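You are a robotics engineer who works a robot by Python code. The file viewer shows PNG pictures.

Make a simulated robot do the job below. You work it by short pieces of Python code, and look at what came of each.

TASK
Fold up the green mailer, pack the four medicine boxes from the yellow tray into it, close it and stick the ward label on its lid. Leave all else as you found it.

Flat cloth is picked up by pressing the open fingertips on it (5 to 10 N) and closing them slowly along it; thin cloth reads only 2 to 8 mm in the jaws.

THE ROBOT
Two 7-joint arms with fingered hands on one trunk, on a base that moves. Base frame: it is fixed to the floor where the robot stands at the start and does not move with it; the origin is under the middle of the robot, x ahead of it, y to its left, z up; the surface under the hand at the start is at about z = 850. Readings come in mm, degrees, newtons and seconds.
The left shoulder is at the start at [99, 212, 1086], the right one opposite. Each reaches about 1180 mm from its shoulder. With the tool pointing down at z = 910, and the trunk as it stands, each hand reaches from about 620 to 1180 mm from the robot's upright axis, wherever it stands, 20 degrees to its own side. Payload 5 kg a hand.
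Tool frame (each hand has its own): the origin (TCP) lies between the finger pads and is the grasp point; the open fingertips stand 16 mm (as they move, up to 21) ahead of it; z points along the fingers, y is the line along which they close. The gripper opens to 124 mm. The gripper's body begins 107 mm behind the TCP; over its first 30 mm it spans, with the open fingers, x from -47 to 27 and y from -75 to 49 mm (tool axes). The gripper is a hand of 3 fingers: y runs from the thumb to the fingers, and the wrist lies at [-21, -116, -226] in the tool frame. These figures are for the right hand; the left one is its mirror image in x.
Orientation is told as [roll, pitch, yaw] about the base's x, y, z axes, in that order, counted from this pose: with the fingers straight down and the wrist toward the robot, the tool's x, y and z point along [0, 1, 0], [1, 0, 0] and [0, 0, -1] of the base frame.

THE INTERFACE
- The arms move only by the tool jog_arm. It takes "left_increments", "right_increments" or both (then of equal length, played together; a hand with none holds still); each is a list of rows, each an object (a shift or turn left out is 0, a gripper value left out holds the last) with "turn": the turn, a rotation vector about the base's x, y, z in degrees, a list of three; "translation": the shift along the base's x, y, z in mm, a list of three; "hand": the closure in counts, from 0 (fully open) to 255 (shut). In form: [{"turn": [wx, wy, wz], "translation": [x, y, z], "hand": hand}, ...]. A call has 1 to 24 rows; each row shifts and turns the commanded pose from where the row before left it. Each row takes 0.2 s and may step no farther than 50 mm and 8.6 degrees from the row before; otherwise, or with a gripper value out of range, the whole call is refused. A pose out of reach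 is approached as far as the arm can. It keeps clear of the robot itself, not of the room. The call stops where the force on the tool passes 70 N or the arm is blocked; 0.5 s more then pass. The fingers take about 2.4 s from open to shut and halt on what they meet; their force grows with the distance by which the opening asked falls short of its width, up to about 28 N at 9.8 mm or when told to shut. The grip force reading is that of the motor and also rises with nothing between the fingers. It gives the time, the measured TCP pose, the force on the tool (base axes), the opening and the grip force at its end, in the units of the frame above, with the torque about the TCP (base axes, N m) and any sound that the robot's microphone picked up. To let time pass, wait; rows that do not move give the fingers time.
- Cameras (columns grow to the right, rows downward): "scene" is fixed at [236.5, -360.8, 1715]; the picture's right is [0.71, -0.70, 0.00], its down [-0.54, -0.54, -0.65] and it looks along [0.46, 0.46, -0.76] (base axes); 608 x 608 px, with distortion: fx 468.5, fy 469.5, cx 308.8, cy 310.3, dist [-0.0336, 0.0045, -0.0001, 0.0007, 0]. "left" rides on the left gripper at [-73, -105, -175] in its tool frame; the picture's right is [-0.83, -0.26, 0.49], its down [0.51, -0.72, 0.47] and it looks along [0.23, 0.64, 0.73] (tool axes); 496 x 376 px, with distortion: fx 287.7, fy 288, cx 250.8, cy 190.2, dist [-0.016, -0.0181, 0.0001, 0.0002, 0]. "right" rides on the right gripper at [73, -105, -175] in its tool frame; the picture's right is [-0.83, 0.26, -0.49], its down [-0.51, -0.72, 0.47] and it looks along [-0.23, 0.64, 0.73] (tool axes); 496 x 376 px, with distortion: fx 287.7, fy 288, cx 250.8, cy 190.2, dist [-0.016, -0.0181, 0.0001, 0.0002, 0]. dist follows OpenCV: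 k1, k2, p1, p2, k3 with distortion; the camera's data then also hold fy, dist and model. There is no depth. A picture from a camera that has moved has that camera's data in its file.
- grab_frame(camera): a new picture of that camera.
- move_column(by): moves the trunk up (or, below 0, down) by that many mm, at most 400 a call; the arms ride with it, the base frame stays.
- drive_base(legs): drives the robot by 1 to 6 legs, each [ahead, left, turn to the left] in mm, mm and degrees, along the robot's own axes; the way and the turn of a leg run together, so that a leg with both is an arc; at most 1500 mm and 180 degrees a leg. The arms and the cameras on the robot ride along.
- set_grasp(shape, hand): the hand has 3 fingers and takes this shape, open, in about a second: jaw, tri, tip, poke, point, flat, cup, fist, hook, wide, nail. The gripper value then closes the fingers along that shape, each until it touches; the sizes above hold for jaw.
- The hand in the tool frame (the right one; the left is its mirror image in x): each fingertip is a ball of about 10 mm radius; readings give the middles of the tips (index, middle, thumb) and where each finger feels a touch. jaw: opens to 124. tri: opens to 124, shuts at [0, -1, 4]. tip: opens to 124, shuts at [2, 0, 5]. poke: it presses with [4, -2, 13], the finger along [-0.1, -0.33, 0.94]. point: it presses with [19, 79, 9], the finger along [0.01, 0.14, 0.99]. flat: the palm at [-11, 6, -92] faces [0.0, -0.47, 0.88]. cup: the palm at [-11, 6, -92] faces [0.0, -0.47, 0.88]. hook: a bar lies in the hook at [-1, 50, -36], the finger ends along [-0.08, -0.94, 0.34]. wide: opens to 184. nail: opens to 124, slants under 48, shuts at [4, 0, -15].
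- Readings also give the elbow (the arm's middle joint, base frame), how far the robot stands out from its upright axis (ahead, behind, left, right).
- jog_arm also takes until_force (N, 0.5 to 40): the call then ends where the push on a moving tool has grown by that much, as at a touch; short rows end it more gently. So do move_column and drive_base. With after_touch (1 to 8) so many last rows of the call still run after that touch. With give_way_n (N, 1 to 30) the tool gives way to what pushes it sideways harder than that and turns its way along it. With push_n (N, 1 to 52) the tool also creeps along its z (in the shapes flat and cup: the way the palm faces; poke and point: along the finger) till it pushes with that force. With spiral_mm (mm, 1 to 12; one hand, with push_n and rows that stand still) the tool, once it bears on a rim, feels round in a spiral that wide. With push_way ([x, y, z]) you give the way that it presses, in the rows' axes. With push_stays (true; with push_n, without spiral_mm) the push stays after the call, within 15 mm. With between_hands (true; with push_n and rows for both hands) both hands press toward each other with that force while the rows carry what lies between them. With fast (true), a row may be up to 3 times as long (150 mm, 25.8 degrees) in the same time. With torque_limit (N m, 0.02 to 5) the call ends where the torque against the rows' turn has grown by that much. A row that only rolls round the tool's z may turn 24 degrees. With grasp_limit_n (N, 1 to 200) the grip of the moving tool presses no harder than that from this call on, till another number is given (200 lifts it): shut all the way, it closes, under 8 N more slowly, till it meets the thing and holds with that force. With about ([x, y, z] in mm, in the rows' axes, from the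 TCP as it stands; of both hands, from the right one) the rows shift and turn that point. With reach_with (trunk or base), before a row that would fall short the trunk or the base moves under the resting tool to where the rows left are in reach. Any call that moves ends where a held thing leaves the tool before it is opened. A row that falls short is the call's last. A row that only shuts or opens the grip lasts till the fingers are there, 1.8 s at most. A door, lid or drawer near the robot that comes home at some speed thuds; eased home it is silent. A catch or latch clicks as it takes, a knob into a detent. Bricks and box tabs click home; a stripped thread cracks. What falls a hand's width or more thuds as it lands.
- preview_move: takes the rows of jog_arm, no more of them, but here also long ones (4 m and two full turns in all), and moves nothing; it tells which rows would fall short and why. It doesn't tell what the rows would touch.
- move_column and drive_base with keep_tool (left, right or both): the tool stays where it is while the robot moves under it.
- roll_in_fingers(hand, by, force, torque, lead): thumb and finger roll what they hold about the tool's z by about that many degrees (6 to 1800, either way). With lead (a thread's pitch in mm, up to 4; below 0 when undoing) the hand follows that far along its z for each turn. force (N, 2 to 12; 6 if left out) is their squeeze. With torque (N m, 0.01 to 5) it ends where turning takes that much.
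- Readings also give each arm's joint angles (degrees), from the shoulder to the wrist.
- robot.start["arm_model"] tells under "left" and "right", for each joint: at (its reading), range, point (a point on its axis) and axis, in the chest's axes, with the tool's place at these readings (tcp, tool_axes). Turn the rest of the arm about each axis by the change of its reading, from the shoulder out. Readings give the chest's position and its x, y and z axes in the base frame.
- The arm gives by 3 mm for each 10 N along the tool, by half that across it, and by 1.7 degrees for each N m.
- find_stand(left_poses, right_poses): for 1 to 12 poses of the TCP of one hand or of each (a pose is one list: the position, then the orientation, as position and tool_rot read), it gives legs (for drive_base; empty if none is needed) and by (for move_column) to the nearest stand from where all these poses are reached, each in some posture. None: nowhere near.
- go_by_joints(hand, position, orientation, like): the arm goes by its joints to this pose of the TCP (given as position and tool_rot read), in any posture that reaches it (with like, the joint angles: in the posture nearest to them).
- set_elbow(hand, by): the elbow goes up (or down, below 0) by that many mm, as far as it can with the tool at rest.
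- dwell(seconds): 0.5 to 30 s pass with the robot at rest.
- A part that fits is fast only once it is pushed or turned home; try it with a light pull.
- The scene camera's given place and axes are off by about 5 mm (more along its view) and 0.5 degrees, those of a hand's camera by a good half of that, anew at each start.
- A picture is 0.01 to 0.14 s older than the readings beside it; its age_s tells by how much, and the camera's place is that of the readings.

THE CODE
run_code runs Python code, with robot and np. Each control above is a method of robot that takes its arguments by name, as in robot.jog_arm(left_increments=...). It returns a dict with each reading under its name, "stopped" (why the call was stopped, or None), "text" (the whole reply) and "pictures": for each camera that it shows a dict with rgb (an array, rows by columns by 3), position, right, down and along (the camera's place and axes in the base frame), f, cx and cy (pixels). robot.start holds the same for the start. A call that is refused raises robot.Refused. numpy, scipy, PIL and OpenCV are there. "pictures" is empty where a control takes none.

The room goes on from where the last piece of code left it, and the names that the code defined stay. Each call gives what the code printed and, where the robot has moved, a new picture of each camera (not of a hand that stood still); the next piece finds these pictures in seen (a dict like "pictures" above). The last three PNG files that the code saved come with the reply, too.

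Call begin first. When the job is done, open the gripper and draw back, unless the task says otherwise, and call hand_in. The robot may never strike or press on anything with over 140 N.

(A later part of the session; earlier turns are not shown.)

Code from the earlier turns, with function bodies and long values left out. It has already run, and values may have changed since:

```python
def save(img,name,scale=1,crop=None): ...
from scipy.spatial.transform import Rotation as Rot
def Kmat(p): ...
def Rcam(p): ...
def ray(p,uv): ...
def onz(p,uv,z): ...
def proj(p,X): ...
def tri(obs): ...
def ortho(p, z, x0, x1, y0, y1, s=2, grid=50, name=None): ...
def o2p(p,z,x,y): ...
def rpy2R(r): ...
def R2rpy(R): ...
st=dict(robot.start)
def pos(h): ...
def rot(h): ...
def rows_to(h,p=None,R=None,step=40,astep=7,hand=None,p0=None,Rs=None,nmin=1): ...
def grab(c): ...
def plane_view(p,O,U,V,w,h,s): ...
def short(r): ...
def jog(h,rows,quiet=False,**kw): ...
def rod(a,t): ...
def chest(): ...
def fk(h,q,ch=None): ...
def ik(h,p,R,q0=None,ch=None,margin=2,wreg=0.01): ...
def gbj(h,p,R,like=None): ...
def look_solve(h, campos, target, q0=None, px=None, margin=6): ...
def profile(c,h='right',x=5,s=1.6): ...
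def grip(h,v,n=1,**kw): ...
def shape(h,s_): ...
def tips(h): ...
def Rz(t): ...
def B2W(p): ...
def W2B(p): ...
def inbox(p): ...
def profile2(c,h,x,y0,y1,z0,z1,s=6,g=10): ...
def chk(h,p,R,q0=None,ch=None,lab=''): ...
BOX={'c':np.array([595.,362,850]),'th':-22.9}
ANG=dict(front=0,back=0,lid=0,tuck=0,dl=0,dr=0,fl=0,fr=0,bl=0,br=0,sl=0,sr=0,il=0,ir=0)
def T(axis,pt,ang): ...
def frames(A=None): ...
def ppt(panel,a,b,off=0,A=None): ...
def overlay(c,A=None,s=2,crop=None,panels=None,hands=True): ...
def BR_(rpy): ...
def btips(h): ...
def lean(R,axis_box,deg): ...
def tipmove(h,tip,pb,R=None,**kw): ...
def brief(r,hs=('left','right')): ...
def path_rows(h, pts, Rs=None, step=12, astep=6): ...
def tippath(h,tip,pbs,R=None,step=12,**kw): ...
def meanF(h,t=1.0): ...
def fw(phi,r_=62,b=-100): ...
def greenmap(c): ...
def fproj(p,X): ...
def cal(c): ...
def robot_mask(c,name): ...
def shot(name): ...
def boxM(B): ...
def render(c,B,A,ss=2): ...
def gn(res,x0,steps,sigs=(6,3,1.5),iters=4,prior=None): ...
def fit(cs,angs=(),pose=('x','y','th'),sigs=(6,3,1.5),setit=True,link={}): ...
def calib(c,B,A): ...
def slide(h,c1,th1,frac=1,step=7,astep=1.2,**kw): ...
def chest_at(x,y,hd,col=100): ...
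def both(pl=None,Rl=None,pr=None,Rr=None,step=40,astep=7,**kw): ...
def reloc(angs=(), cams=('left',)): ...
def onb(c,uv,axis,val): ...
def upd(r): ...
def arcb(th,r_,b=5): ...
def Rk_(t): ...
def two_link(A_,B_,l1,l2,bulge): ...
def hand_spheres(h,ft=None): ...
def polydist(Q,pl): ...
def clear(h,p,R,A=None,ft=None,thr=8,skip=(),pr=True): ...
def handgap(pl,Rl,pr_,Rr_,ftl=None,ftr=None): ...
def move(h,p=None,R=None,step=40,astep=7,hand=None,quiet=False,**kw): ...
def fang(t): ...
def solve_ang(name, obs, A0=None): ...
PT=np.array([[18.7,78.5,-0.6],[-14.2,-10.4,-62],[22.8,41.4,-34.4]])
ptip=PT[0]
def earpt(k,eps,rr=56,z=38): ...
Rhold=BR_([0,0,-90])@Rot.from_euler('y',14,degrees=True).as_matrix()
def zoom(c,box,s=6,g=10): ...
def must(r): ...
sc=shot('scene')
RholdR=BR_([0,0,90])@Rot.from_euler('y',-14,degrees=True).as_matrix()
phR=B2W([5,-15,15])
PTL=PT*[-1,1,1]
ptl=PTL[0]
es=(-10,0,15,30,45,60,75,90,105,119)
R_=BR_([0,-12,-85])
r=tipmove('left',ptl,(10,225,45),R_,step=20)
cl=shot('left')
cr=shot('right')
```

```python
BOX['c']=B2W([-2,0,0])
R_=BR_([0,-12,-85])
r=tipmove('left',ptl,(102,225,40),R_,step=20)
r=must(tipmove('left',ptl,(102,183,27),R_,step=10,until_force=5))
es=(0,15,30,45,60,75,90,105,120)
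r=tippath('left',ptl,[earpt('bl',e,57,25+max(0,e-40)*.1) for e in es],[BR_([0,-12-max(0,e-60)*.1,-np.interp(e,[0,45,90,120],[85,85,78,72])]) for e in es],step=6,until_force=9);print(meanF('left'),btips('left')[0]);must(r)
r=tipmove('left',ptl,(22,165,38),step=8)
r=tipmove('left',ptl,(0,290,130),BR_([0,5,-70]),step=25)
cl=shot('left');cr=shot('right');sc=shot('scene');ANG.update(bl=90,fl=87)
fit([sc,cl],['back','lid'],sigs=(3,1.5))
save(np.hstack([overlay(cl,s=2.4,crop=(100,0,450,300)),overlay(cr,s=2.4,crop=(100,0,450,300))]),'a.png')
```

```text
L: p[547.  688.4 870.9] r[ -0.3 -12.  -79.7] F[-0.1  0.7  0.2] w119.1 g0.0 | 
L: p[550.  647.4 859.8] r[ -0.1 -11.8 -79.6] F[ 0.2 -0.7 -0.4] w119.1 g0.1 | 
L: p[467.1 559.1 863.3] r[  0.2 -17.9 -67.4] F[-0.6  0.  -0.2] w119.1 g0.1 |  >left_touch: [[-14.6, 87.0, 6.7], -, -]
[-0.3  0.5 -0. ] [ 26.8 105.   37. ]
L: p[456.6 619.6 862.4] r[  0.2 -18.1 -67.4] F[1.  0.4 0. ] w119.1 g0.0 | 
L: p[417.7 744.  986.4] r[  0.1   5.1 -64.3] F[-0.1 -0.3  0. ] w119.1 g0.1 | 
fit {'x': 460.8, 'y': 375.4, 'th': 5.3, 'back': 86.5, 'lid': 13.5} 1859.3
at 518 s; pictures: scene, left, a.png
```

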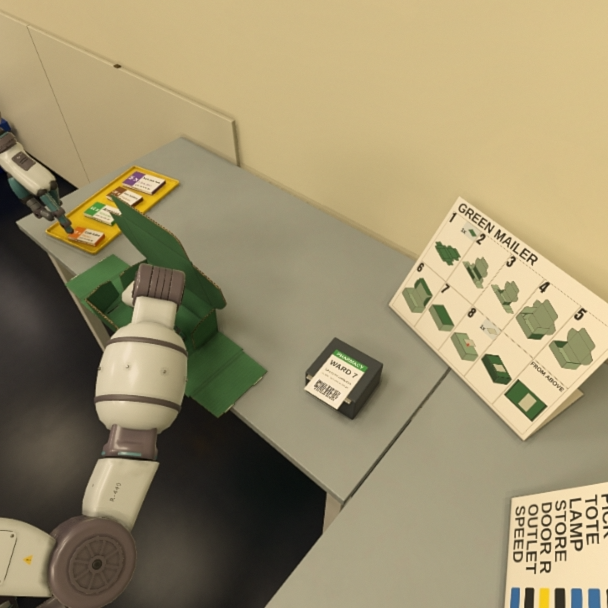

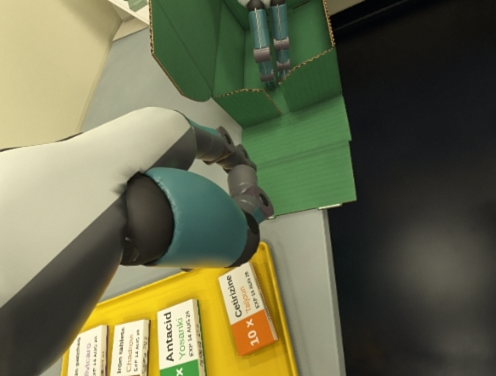

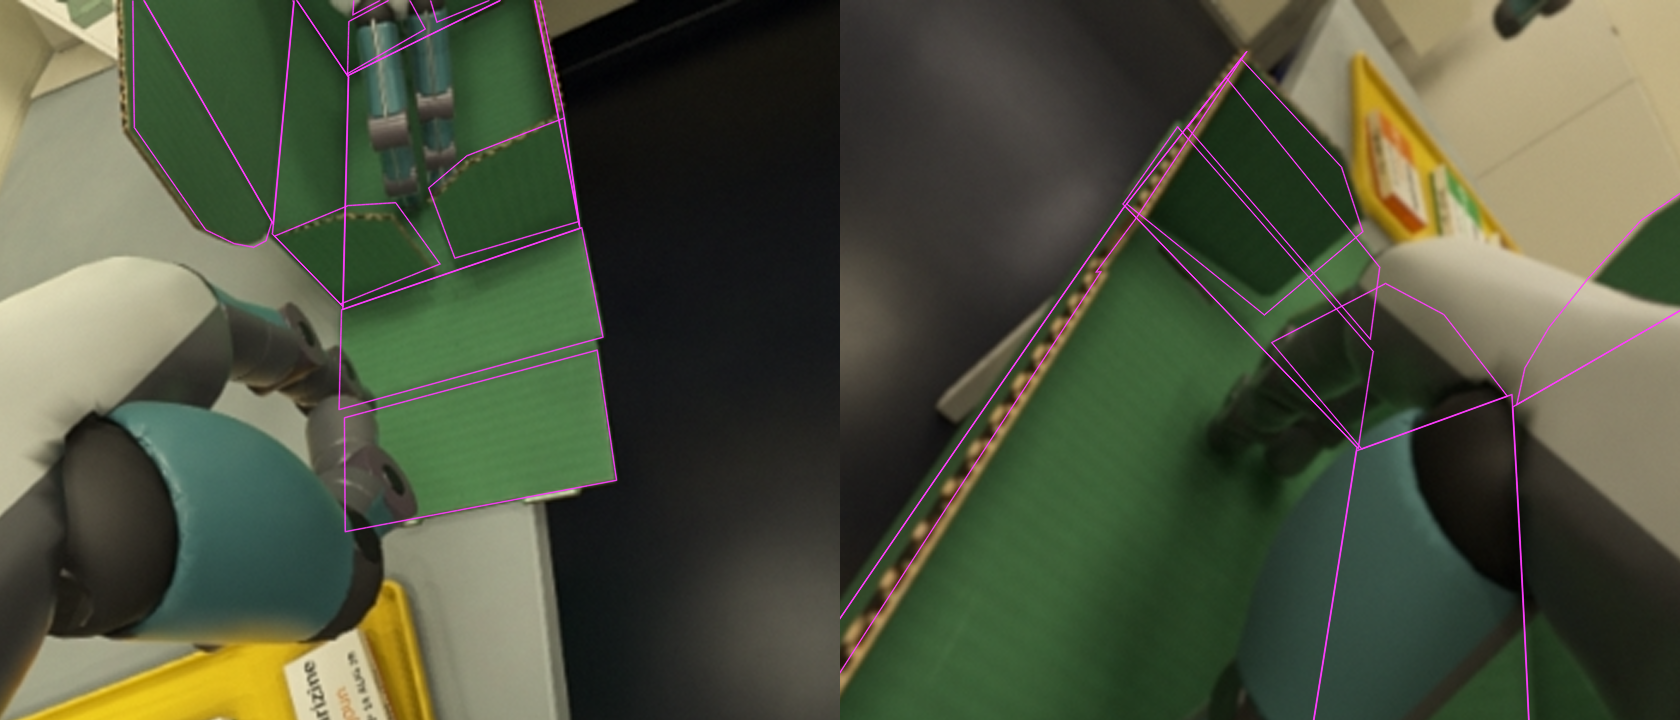

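```python
R_=BR_([0,-18,-74])
r=tipmove('left',ptl,(24,165,36),R_,step=25)
r=must(tippath('left',ptl,[earpt('bl',e,57,33) for e in (90,105,118,128)],R_,step=6,until_force=6));upd(robot.dwell(seconds=.5))
r=tipmove('left',ptl,(15,160,36),step=10)
R_=BR_([0,-18,-85])
r=tipmove('left',ptl,(-24,160,36),R_,step=15)
r=must(tippath('left',ptl,[earpt('fl',e,57,33) for e in (90,105,118,124)],R_,step=6,until_force=6));upd(robot.dwell(seconds=.5))
r=tipmove('left',ptl,(-22,165,38),step=10)
r=tipmove('left',ptl,(0,290,130),BR_([0,5,-70]),step=25)
cl=shot('left');ANG.update(bl=90,fl=90)
save(overlay(cl,s=3,crop=(150,0,400,230)),'a.png')
```

```text
L: p[461.  618.9 861.8] r[  0.3 -17.7 -69. ] F[ 1.  -0.1  0.1] w119.1 g0.1 | 
L: p[470.  551.5 862.8] r[  0.  -18.1 -68.9] F[-1.2  1.6  0.8] w119.1 g0.1 |  >left_touch: [[-13.9, 84.6, 7.5], -, -]
L: p[453.9 610.9 859. ] r[  0.  -18.1 -68.8] F[-0.6  0.2 -0.8] w119.1 g0.0 | 
L: p[425.8 610.4 861. ] r[  0.  -18.1 -79.4] F[ 0.1 -0.1  0.6] w119.1 g0.2 | 
L: p[429.4 550.9 866.3] r[  0.  -18.1 -79.9] F[-0.2  2.3 -0.7] w0.0 g0.1 |  >left_touch: [[-25.0, 86.1, 7.6], -, -]
L: p[427.9 611.5 864.2] r[  0.1 -18.2 -79.9] F[ 0.6 -0.6 -0.2] w0.0 g0.1 | 
L: p[415.6 743.3 984.9] r[  0.    5.2 -64.4] F[ 0.6 -0.5  0.2] w0.0 g0.1 |
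at 538 s; pictures: scene, left, a.png
```

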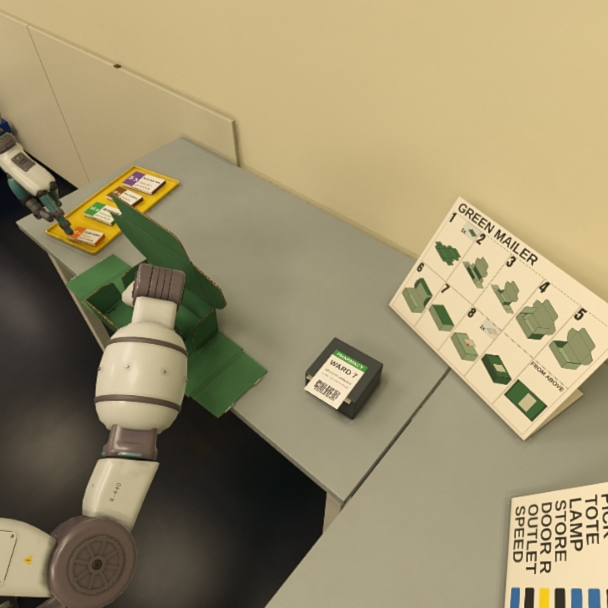

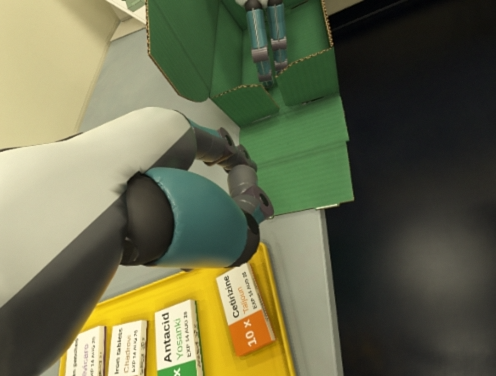

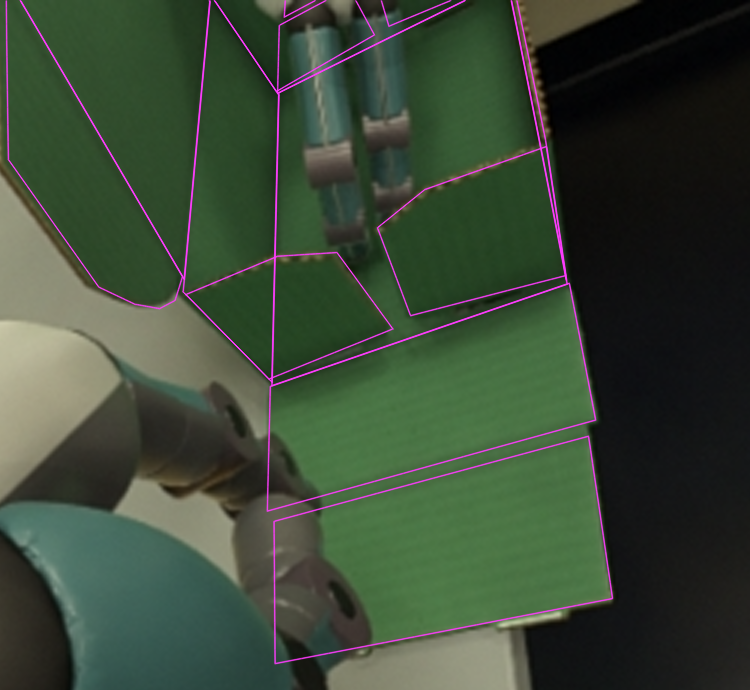

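```python
shape('left','flat');upd(robot.dwell(seconds=.5));FL=np.array(st['left_fingertips']);midl=FL[1];print(FL)
def inpt(k,sig,psi,rr=52,a=-50,off=-12):
    s=1 if k=='l' else -1
    return ppt('i'+k,a,s*(211+rr),off,{'s'+k:sig,'i'+k:psi})
phR=B2W([5,86,15]);clear('right',phR,RholdR,{'il':100});chk('right',phR,RholdR,st['right_joint angles'])
for psi,a,yw,pit in [(-5,-58,-60,-22),(30,-55,-62,-22),(60,-45,-70,-20),(100,-35,-75,-15)]:
    R_=BR_([0,pit,yw]);p_=B2W(inpt('l',0,psi,52,a))-R_@midl
    clear('left',p_,R_,{'il':max(psi,0)});chk('left',p_,R_,st['left_joint angles']);print('   gap',handgap(p_,R_,phR,RholdR),W2B(p_+R_@midl))
```

```text
[[-16.  119.2 -30.4]
 [ 14.8 131.6 -24.3]
 [-53.2  69.4 -57.4]]
right [ 5. 86. 15.] {'base:thumbT': -2, 'fl:indexT': 3, 'fl:index': -2, 'sl:middleT': 0, 'sl:indexT': -5, 'table:thumbT': 1, 'table:middleT': 3, 'table:indexT': -2}
 right [457.9 461.5 865. ] [-14.    0.   95.3] q [ 67.  29. -43. 100.  67. -75. -49.] err 0.0 0.0 elb [143.  36. 959.] wr [ 435.  343. 1089.]
left [-127.  352.  -87.] {'il:middleT': -6}
 left [301.6 714.3 762.9] [  0.  -22.  -54.7] q [ 21.  41.  -6. 110.  85. -56. -54.] err 0.1 0.0 elb [-228.  957.  899.] wr [208. 883. 929.]
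   gap (105, 'middleT', 'indexT') [-58.  261.7 -15.3]
left [-121.  355.  -53.] {'il:middleT': 0, 'il:indexT': 5}
 left [307.6 717.2 797.1] [ -0.  -22.  -56.7] q [ 25.  48. -10. 111.  90. -54. -52.] err 0.0 0.0 elb [-209.  994.  935.] wr [220. 889. 963.]
   gap (102, 'middleT', 'indexT') [-55.  261.8  18.9]
left [-98. 350. -24.] {'il:middleT': 0, 'il:indexT': 2}
 left [330.6 714.6 826.2] [  0.  -20.  -64.7] q [ 33.  43.  -9. 107.  90. -67. -55.] err 0.0 0.0 elb [-158.  972.  917.] wr [271. 892. 999.]
   gap (88, 'middleT', 'indexT') [-45.  246.5  44. ]
left [-81. 324.   3.] {'il:middleT': 0, 'il:indexT': 6}
 left [350.7 690.7 852.6] [  0.  -15.  -69.7] q [ 43.  45. -18. 106.  89. -71. -50.] err 0.0 0.0 elb [-102.  983.  943.] wr [ 312.  858. 1041.]
   gap (51, 'middleT', 'middle') [-35.  211.3  60.2]
at 541 s; pictures: scene
```

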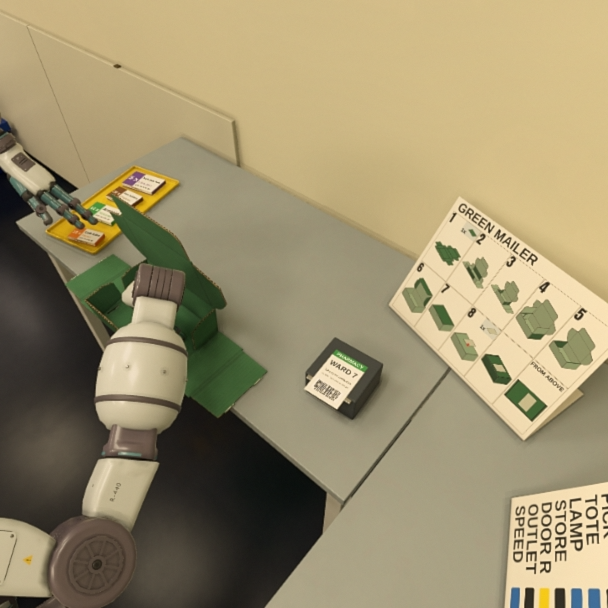

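```python
r=move('right',pos('right')+[0,0,12],step=3,quiet=True)
r=move('right',B2W([0,-15,105]),RholdR,step=15,quiet=True)
r=move('right',B2W([5,93,105]),RholdR,step=25)
r=move('right',B2W([10,93,28]),RholdR,step=12)
r=move('right',B2W([10,93,5]),step=4,until_force=5)
r=jog('right',[{}]*6,push_n=20,push_way=[0,0,-1],push_stays=True);print(btips('right'))
R_=BR_([0,-22,-60])
r=tipmove('left',midl,(-110,300,120),R_)
r=tipmove('left',midl,(-110,300,-20),R_,step=25)
r=must(tipmove('left',midl,(-60,264,-20),R_,step=8,until_force=4))
ks=[(-5,-59,-60,-22),(12,-58,-61,-22),(30,-55,-62,-22)]
r=tippath('left',midl,[inpt('l',0,p,52,a) for p,a,_,_ in ks],[BR_([0,pt,yw]) for _,_,yw,pt in ks],step=6,until_force=9);print(meanF('left'),btips('left')[1]);must(r)
```

```text
R: p[457.3 467.7 955.1] r[-14.1   0.1  95.1] F[ 0.1 -0.4  0. ] w116.4 g0.1 | 
R: p[462.8 470.3 878.4] r[-14.    0.   95.6] F[-0.3 -0.2  0. ] w116.4 g0.1 | 
R: p[461.9 467.2 865.6] r[-14.1  -0.3  95.7] F[ 0.9 -1.6  2.1] w116.6 g0.1 |  STOP:stopped in row 6 (right hand): the force on the tool changed by as much as was asked; the commanded pose now l >right_touch: [[10.1, 70.8, 12.4], -, -]
R: p[460.3 470.5 864.6] r[-14.3  -0.9  95.8] F[-0.3 -2.9 21.6] w113.9 g0.0 |  >right_mean force: [-0.42, -2.49, 15.92] >right_still pressing with: 20 >right_touch: [[13.7, 79.8, 9.7], [-10.0, 75.9, 15.7], [3.2, -82.6, 10.7]]
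[[ -0.1 168.2  10.5]
 [ 24.4 166.7  15.1]
 [  9.9  20.8  12.7]]
L: p[246.5 747.8 897.9] r[  0.2 -22.1 -54.8] F[ 0.1 -0.7  0. ] w0.0 g0.1 | 
L: p[246.5 748.2 758.4] r[  0.1 -22.  -54.9] F[-0.7  0.8 -0.2] w0.0 g0.0 | 
L: p[300.7 716.  758.9] r[ -0.3 -22.  -54.9] F[ 0.1 -0.1 -0.7] w0.0 g0.2 | 
L: p[307.1 718.3 795.7] r[  0.1 -21.7 -56.3] F[-0.6 -0.2 -1.2] w0.0 g0.1 |  >left_touch: [-, [11.1, 124.1, -47.4], -]
[-0.2  0.2 -1.4] [-54.7 264.2  16.2]
at 564 s; pictures: scene, right, left
```

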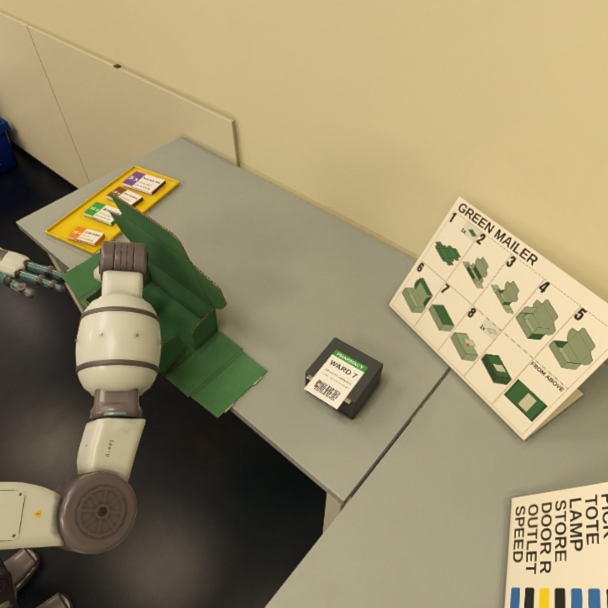

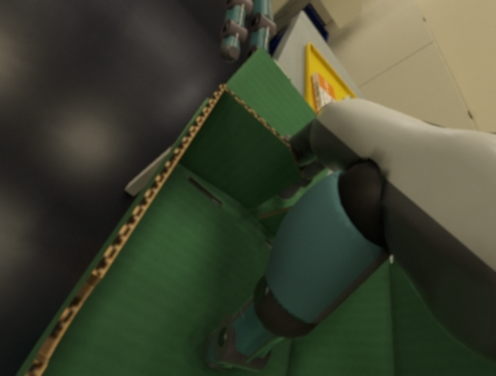

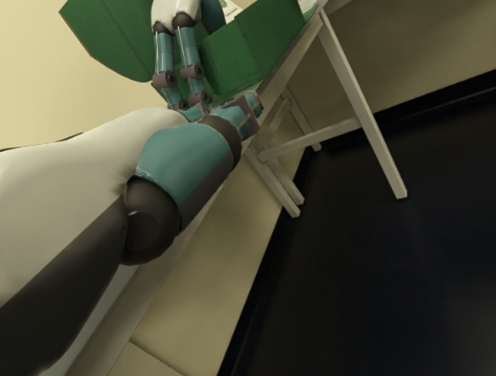

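```python
ks=[(45,-50,-66,-21),(60,-45,-70,-20),(75,-41,-72,-18),(90,-38,-74,-16),(104,-35,-75,-15)]
r=tippath('left',midl,[inpt('l',0,p,48,a) for p,a,_,_ in ks],[BR_([0,pt,yw]) for _,_,yw,pt in ks],step=6,until_force=9);print(meanF('left'),btips('left')[1]);must(r)
sc0=shot('scene');cr0=shot('right')
r=must(tipmove('left',midl,(-38,255,55),step=8,until_force=5))
r=tipmove('left',midl,(-45,300,75),BR_([0,10,-70]),step=15)
cl=shot('left');cr=shot('right');sc=shot('scene');ANG.update(il=65)
save(np.hstack([overlay(cr0,{'il':104},s=1.6),overlay(cl,s=1.6)]),'a.png')
```

```text
L: p[352.7 687.1 851.5] r[  0.1 -15.6 -69.7] F[-0.6  1.7  0.8] w0.0 g0.1 |  >left_touch: [-, [8.8, 143.7, -24.7], -]
[0.1 1.5 0.6] [-34.6 209.1  57. ]
L: p[342.4 732.6 845.1] r[  0.  -15.3 -69.7] F[-0.9  1.  -0.1] w0.0 g0.0 | 
L: p[317.7 785.  924.6] r[ -0.2  10.  -64.9] F[-0.3  1.  -0.4] w0.0 g0.0 |
at 576 s; pictures: scene, left, a.png
```

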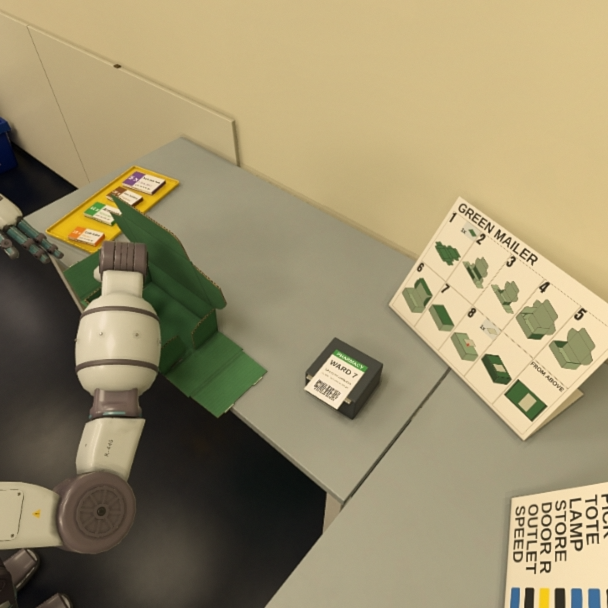

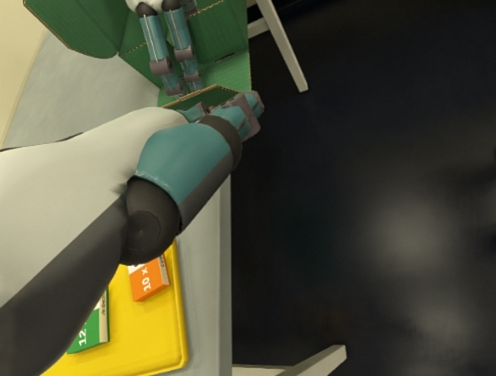

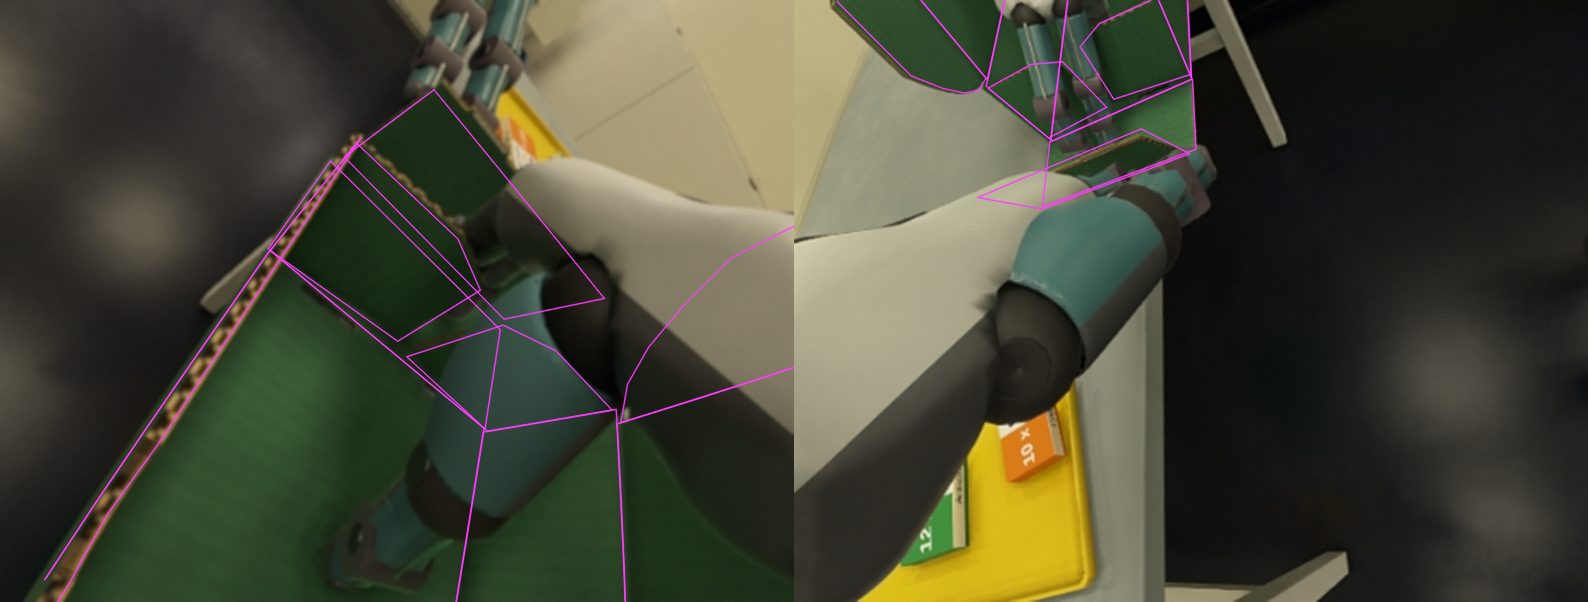

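```python
r=move('right',pos('right')+[0,0,12],step=3,quiet=True)
r=move('right',B2W([3,90,105]),RholdR,step=12,quiet=True)
r=move('right',B2W([0,-42,105]),RholdR,step=25,hand=70)
grip('right',70,2);clear('right',B2W([5,-42,15]),RholdR,{'sl':90,'il':100})
r=move('right',B2W([5,-42,30]),RholdR,step=12)
r=move('right',B2W([5,-42,5]),step=4,until_force=5)
r=jog('right',[{}]*6,push_n=20,push_way=[0,0,-1],push_stays=True);print(btips('right'))
ks=[(50,-40,-72,-10),(75,-38,-74,-10),(95,-35,-76,-8),(115,-32,-78,0),(130,-30,-78,8),(144,-30,-78,14)]
for p,a,yw,pt in ks[2:]:
    R_=BR_([0,pt,yw]);clear('left',B2W(inpt('l',0,p,48,a))-R_@midl,R_,{'il':p})
r=tippath('left',midl,[inpt('l',0,p,48,a) for p,a,_,_ in ks],[BR_([0,pt,yw]) for _,_,yw,pt in ks],step=7,until_force=9);print(meanF('left'),btips('left')[1]);must(r)
cr0=shot('right')
ks=[(125,-32,-78,8),(100,-35,-76,0),(75,-38,-74,-5)]
r=must(tippath('left',midl,[inpt('l',0,p,48,a) for p,a,_,_ in ks],[BR_([0,pt,yw]) for _,_,yw,pt in ks],step=8,until_force=5))
r=tipmove('left',midl,(-45,300,95),BR_([0,10,-70]),step=15)
cl=shot('left');cr=shot('right');sc=shot('scene');ANG.update(il=95)
save(np.hstack([overlay(cr,s=1.6),overlay(cl,s=1.6)]),'a.png')
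```

```text
R: p[465.9 331.5 954.7] r[-14.    0.2  95.7] F[ 0.5 -0.7  0. ] w90.2 g0.1 | 
right [  5. -42.  15.] {'base:thumbT': -3, 'base:middleT': 1, 'base:indexT': -5, 'fr:thumbT': 1, 'fr:thumb': -4, 'table:thumbT': 0, 'table:middleT': 4, 'table:indexT': -2}
R: p[467.7 334.9 881.8] r[-13.9  -0.5  95. ] F[-0.4 -0.7  0. ] w90.2 g0.1 | 
R: p[468.6 335.6 869.7] r[-13.9  -0.6  95. ] F[ 1.  -0.4  0.1] w90.5 g0.0 |  STOP:stopped in row 5 (right hand): the force on the tool changed by as much as was asked; the commanded pose now l >right_touch: [[12.5, 58.2, 16.0], -, -]
R: p[468.4 334.9 870.2] r[-14.2  -1.2  94.8] F[ 0.9 -0.7 20.8] w90.1 g0.2 |  >right_mean force: [-0.1, -1.14, 16.08] >right_still pressing with: 20 >right_touch: [[12.4, 59.5, 15.5], -, [4.8, -63.0, 13.9]]
[[ -2.1  12.8  14.8]
 [ 20.9  13.6  20.5]
 [  3.9 -96.9  15.8]]
left [-80. 336.  13.] {'il:middleT': 0, 'il:indexT': 6}
left [-74. 324.  32.] {'il:middleT': 0, 'il:indexT': 8}
left [-72. 313.  47.] {'il:middleT': 0}
left [-72. 302.  54.] {'il:middleT': 0}
L: p[361.3 669.5 906.3] r[  0.1  13.8 -72.5] F[-0.4  1.9 -0.2] w119.1 g0.1 |  >left_touch: [-, [10.0, 142.2, -22.1], -]
[0.4 1.6 0.7] [-29.  175.   47.4]
L: p[340.  719.7 862.8] r[  0.1  -4.5 -68.9] F[-0.1  0.2  0.3] w119.1 g0.0 | 
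L: p[316.5 784.7 942.9] r[  0.1   9.7 -64.5] F[ 0.7  0.5 -0.6] w119.1 g0.0 |
at 604 s; pictures: scene, right, left, a.png
```

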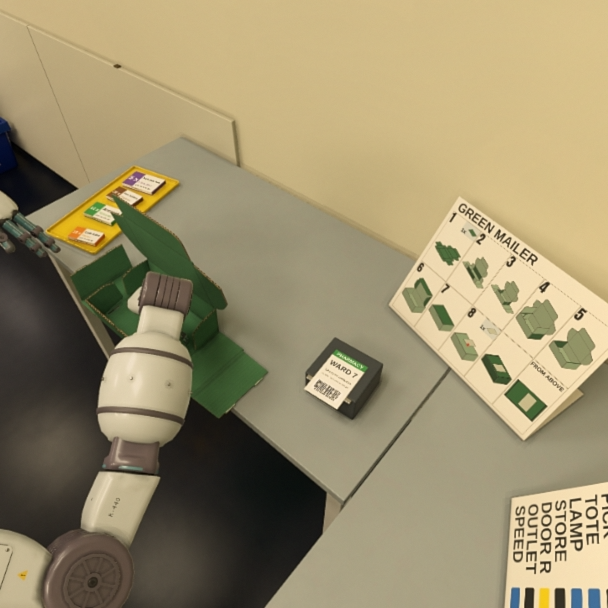

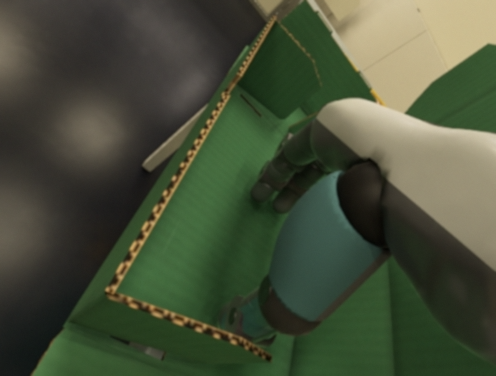

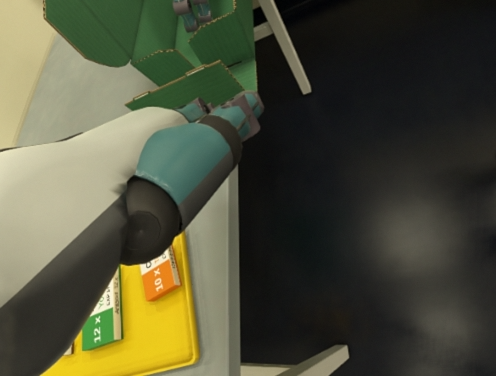

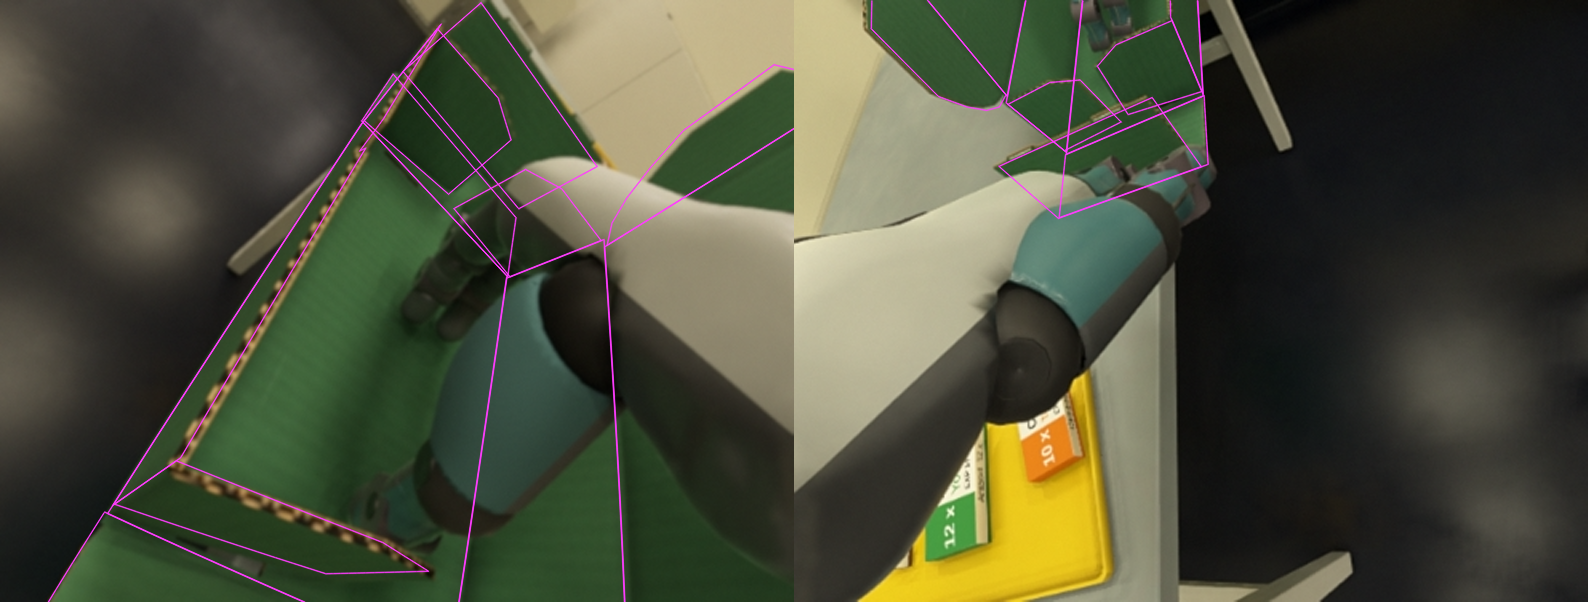

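```python
ANG['il']=93
def outpt(k,sig,rr=58,a=-50,off=-12):
    s=1 if k=='l' else -1
    return ppt('s'+k,a,s*(125.5+rr),off,{'s'+k:sig})
R_=BR_([0,-22,-55])
clear('left',B2W((-61,186,-20))-R_@midl,R_)
r=tipmove('left',midl,(-115,240,70),R_)
r=tipmove('left',midl,(-115,225,-20),R_,step=25)
r=must(tipmove('left',midl,(-62,187,-20),R_,step=8,until_force=4))
ks=[(-3,-61,-55,-22),(12,-60,-58,-22),(28,-56,-62,-22),(44,-48,-68,-21),(60,-40,-72,-20)]
r=tippath('left',midl,[outpt('l',p,58,a) for p,a,_,_ in ks],[BR_([0,pt,yw]) for _,_,yw,pt in ks],step=6,until_force=10);print(meanF('left'),btips('left')[1]);must(r)
cl=shot('left');cr=shot('right');sc=shot('scene');ANG.update(sl=58)
save(np.hstack([overlay(cr,s=1.6),overlay(sc,s=4,crop=(40,190,240,340))[:600]][:1]+[overlay(cl,s=1.6)]),'a.png')
save(overlay(sc,s=5,crop=(40,190,240,370)),'b.png')
```

```text
left [-138.  270.  -92.] {'sl:middleT': 1, 'il:middleT': 4}
L: p[242.4 679.8 848.8] r[  0.1 -22.  -49.9] F[-0.2 -0.6  0.4] w0.1 g0.1 | 
L: p[240.1 666.3 757.5] r[  0.1 -21.9 -50. ] F[-1.   0.2  0.3] w0.1 g0.1 | 
L: p[298.7 631.8 758.9] r[ -0.2 -22.  -49.7] F[-0.1  0.4  0.3] w0.1 g0.0 | 
L: p[346.3 636.1 827.9] r[ -0.1 -20.2 -66.6] F[-0.2  1.8 -0.4] w119.0 g0.1 |  >left_touch: [-, [10.2, 143.8, -24.6], -]
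[-0.1  1.6 -0.5] [-41.1 166.8  39.8]
at 615 s; pictures: scene, left, a.png, b.png
```

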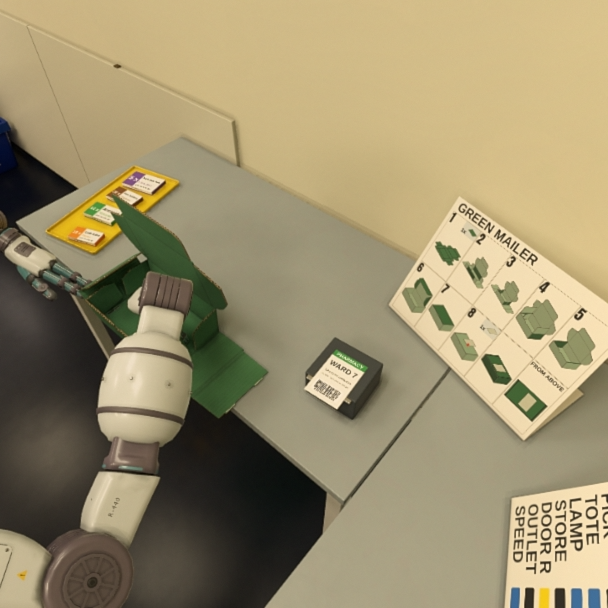

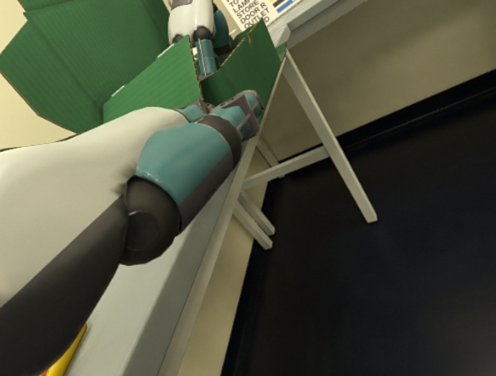

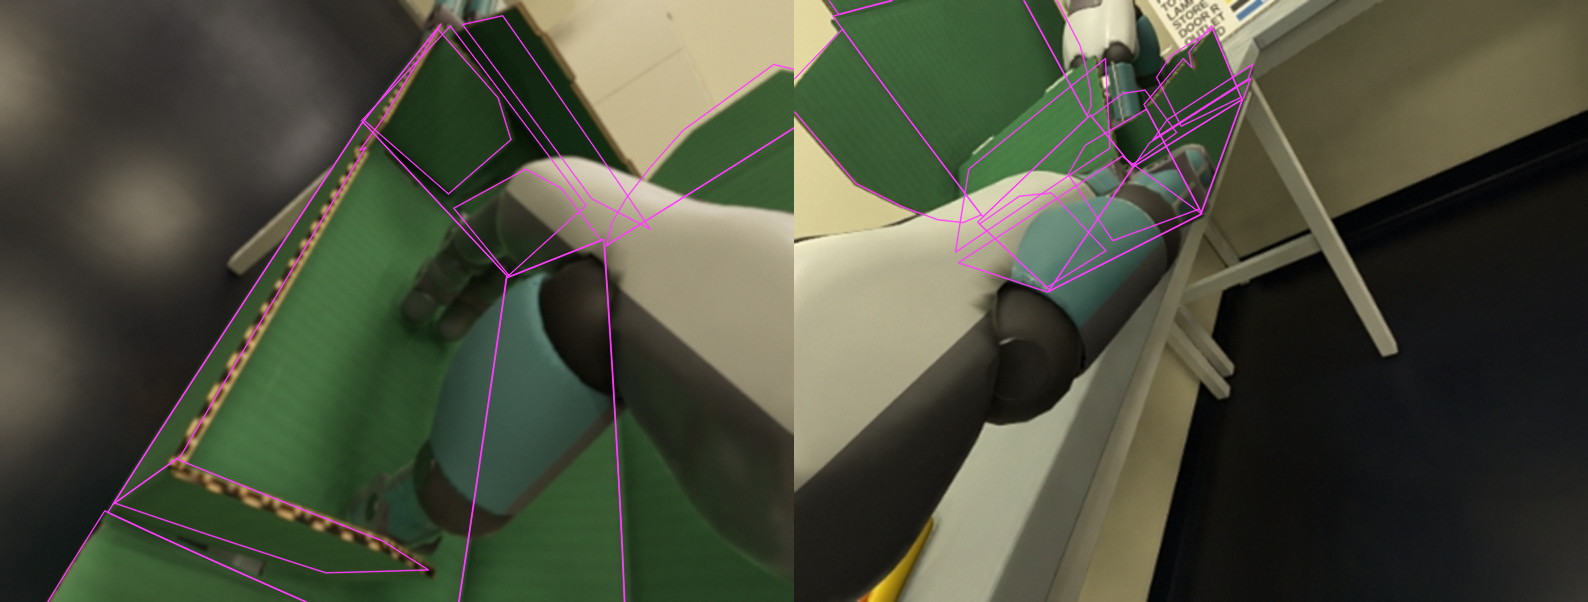

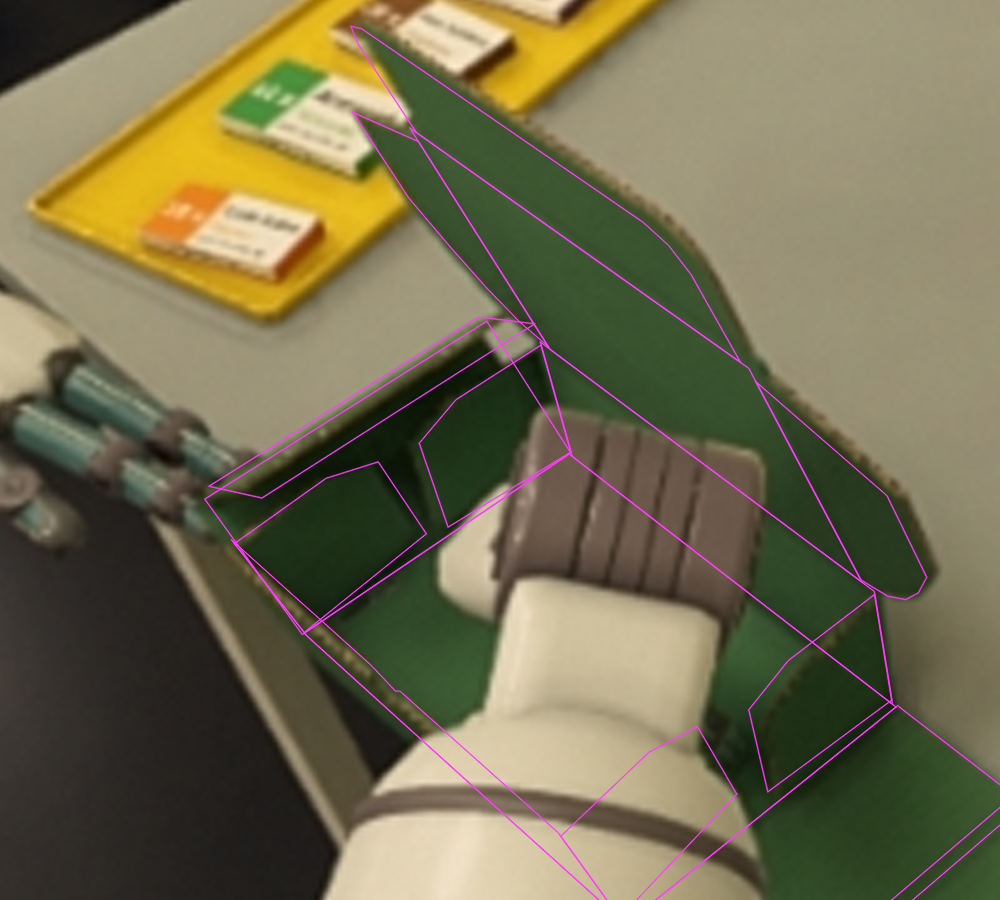

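```python
ks=[(68,-32,-75,-18),(76,-24,-78,-15),(84,-18,-80,-12)]
r=tippath('left',midl,[outpt('l',p,54,a) for p,a,_,_ in ks],[BR_([0,pt,yw]) for _,_,yw,pt in ks],step=5,until_force=5);print(meanF('left'),btips('left')[1]);must(r)
for b in (139,136,133):
    r=tipmove('left',midl,(-15,b,53),step=2,quiet=True);F=meanF('left',.6);print(b,F,btips('left')[1])
    if F[1]>5: break
cl=shot('left');cr=shot('right');sc=shot('scene');ANG.update(sl=90,il=87)
save(np.hstack([overlay(cr,s=1.6),overlay(cl,s=1.6)]),'a.png')
save(sc['rgb'],'b.png',5,(40,190,240,370))
```

```text
L: p[383.6 631.5 852.2] r[  0.1 -12.  -74.7] F[-0.4  2.6 -0.8] w0.0 g0.2 |  >left_touch: [-, [10.7, 143.9, -26.3], -]
[0.3 2.2 0.3] [-17.  143.9  53.8]
139 [-0.4  2.1 -0.4] [-13.4 140.7  57.7]
136 [-0.1  2.1  0.7] [-15.4 136.5  51.8]
133 [-0.3  3.5 -1.5] [-16.3 134.   48.4]
at 624 s; pictures: scene, left, a.png, b.png
```

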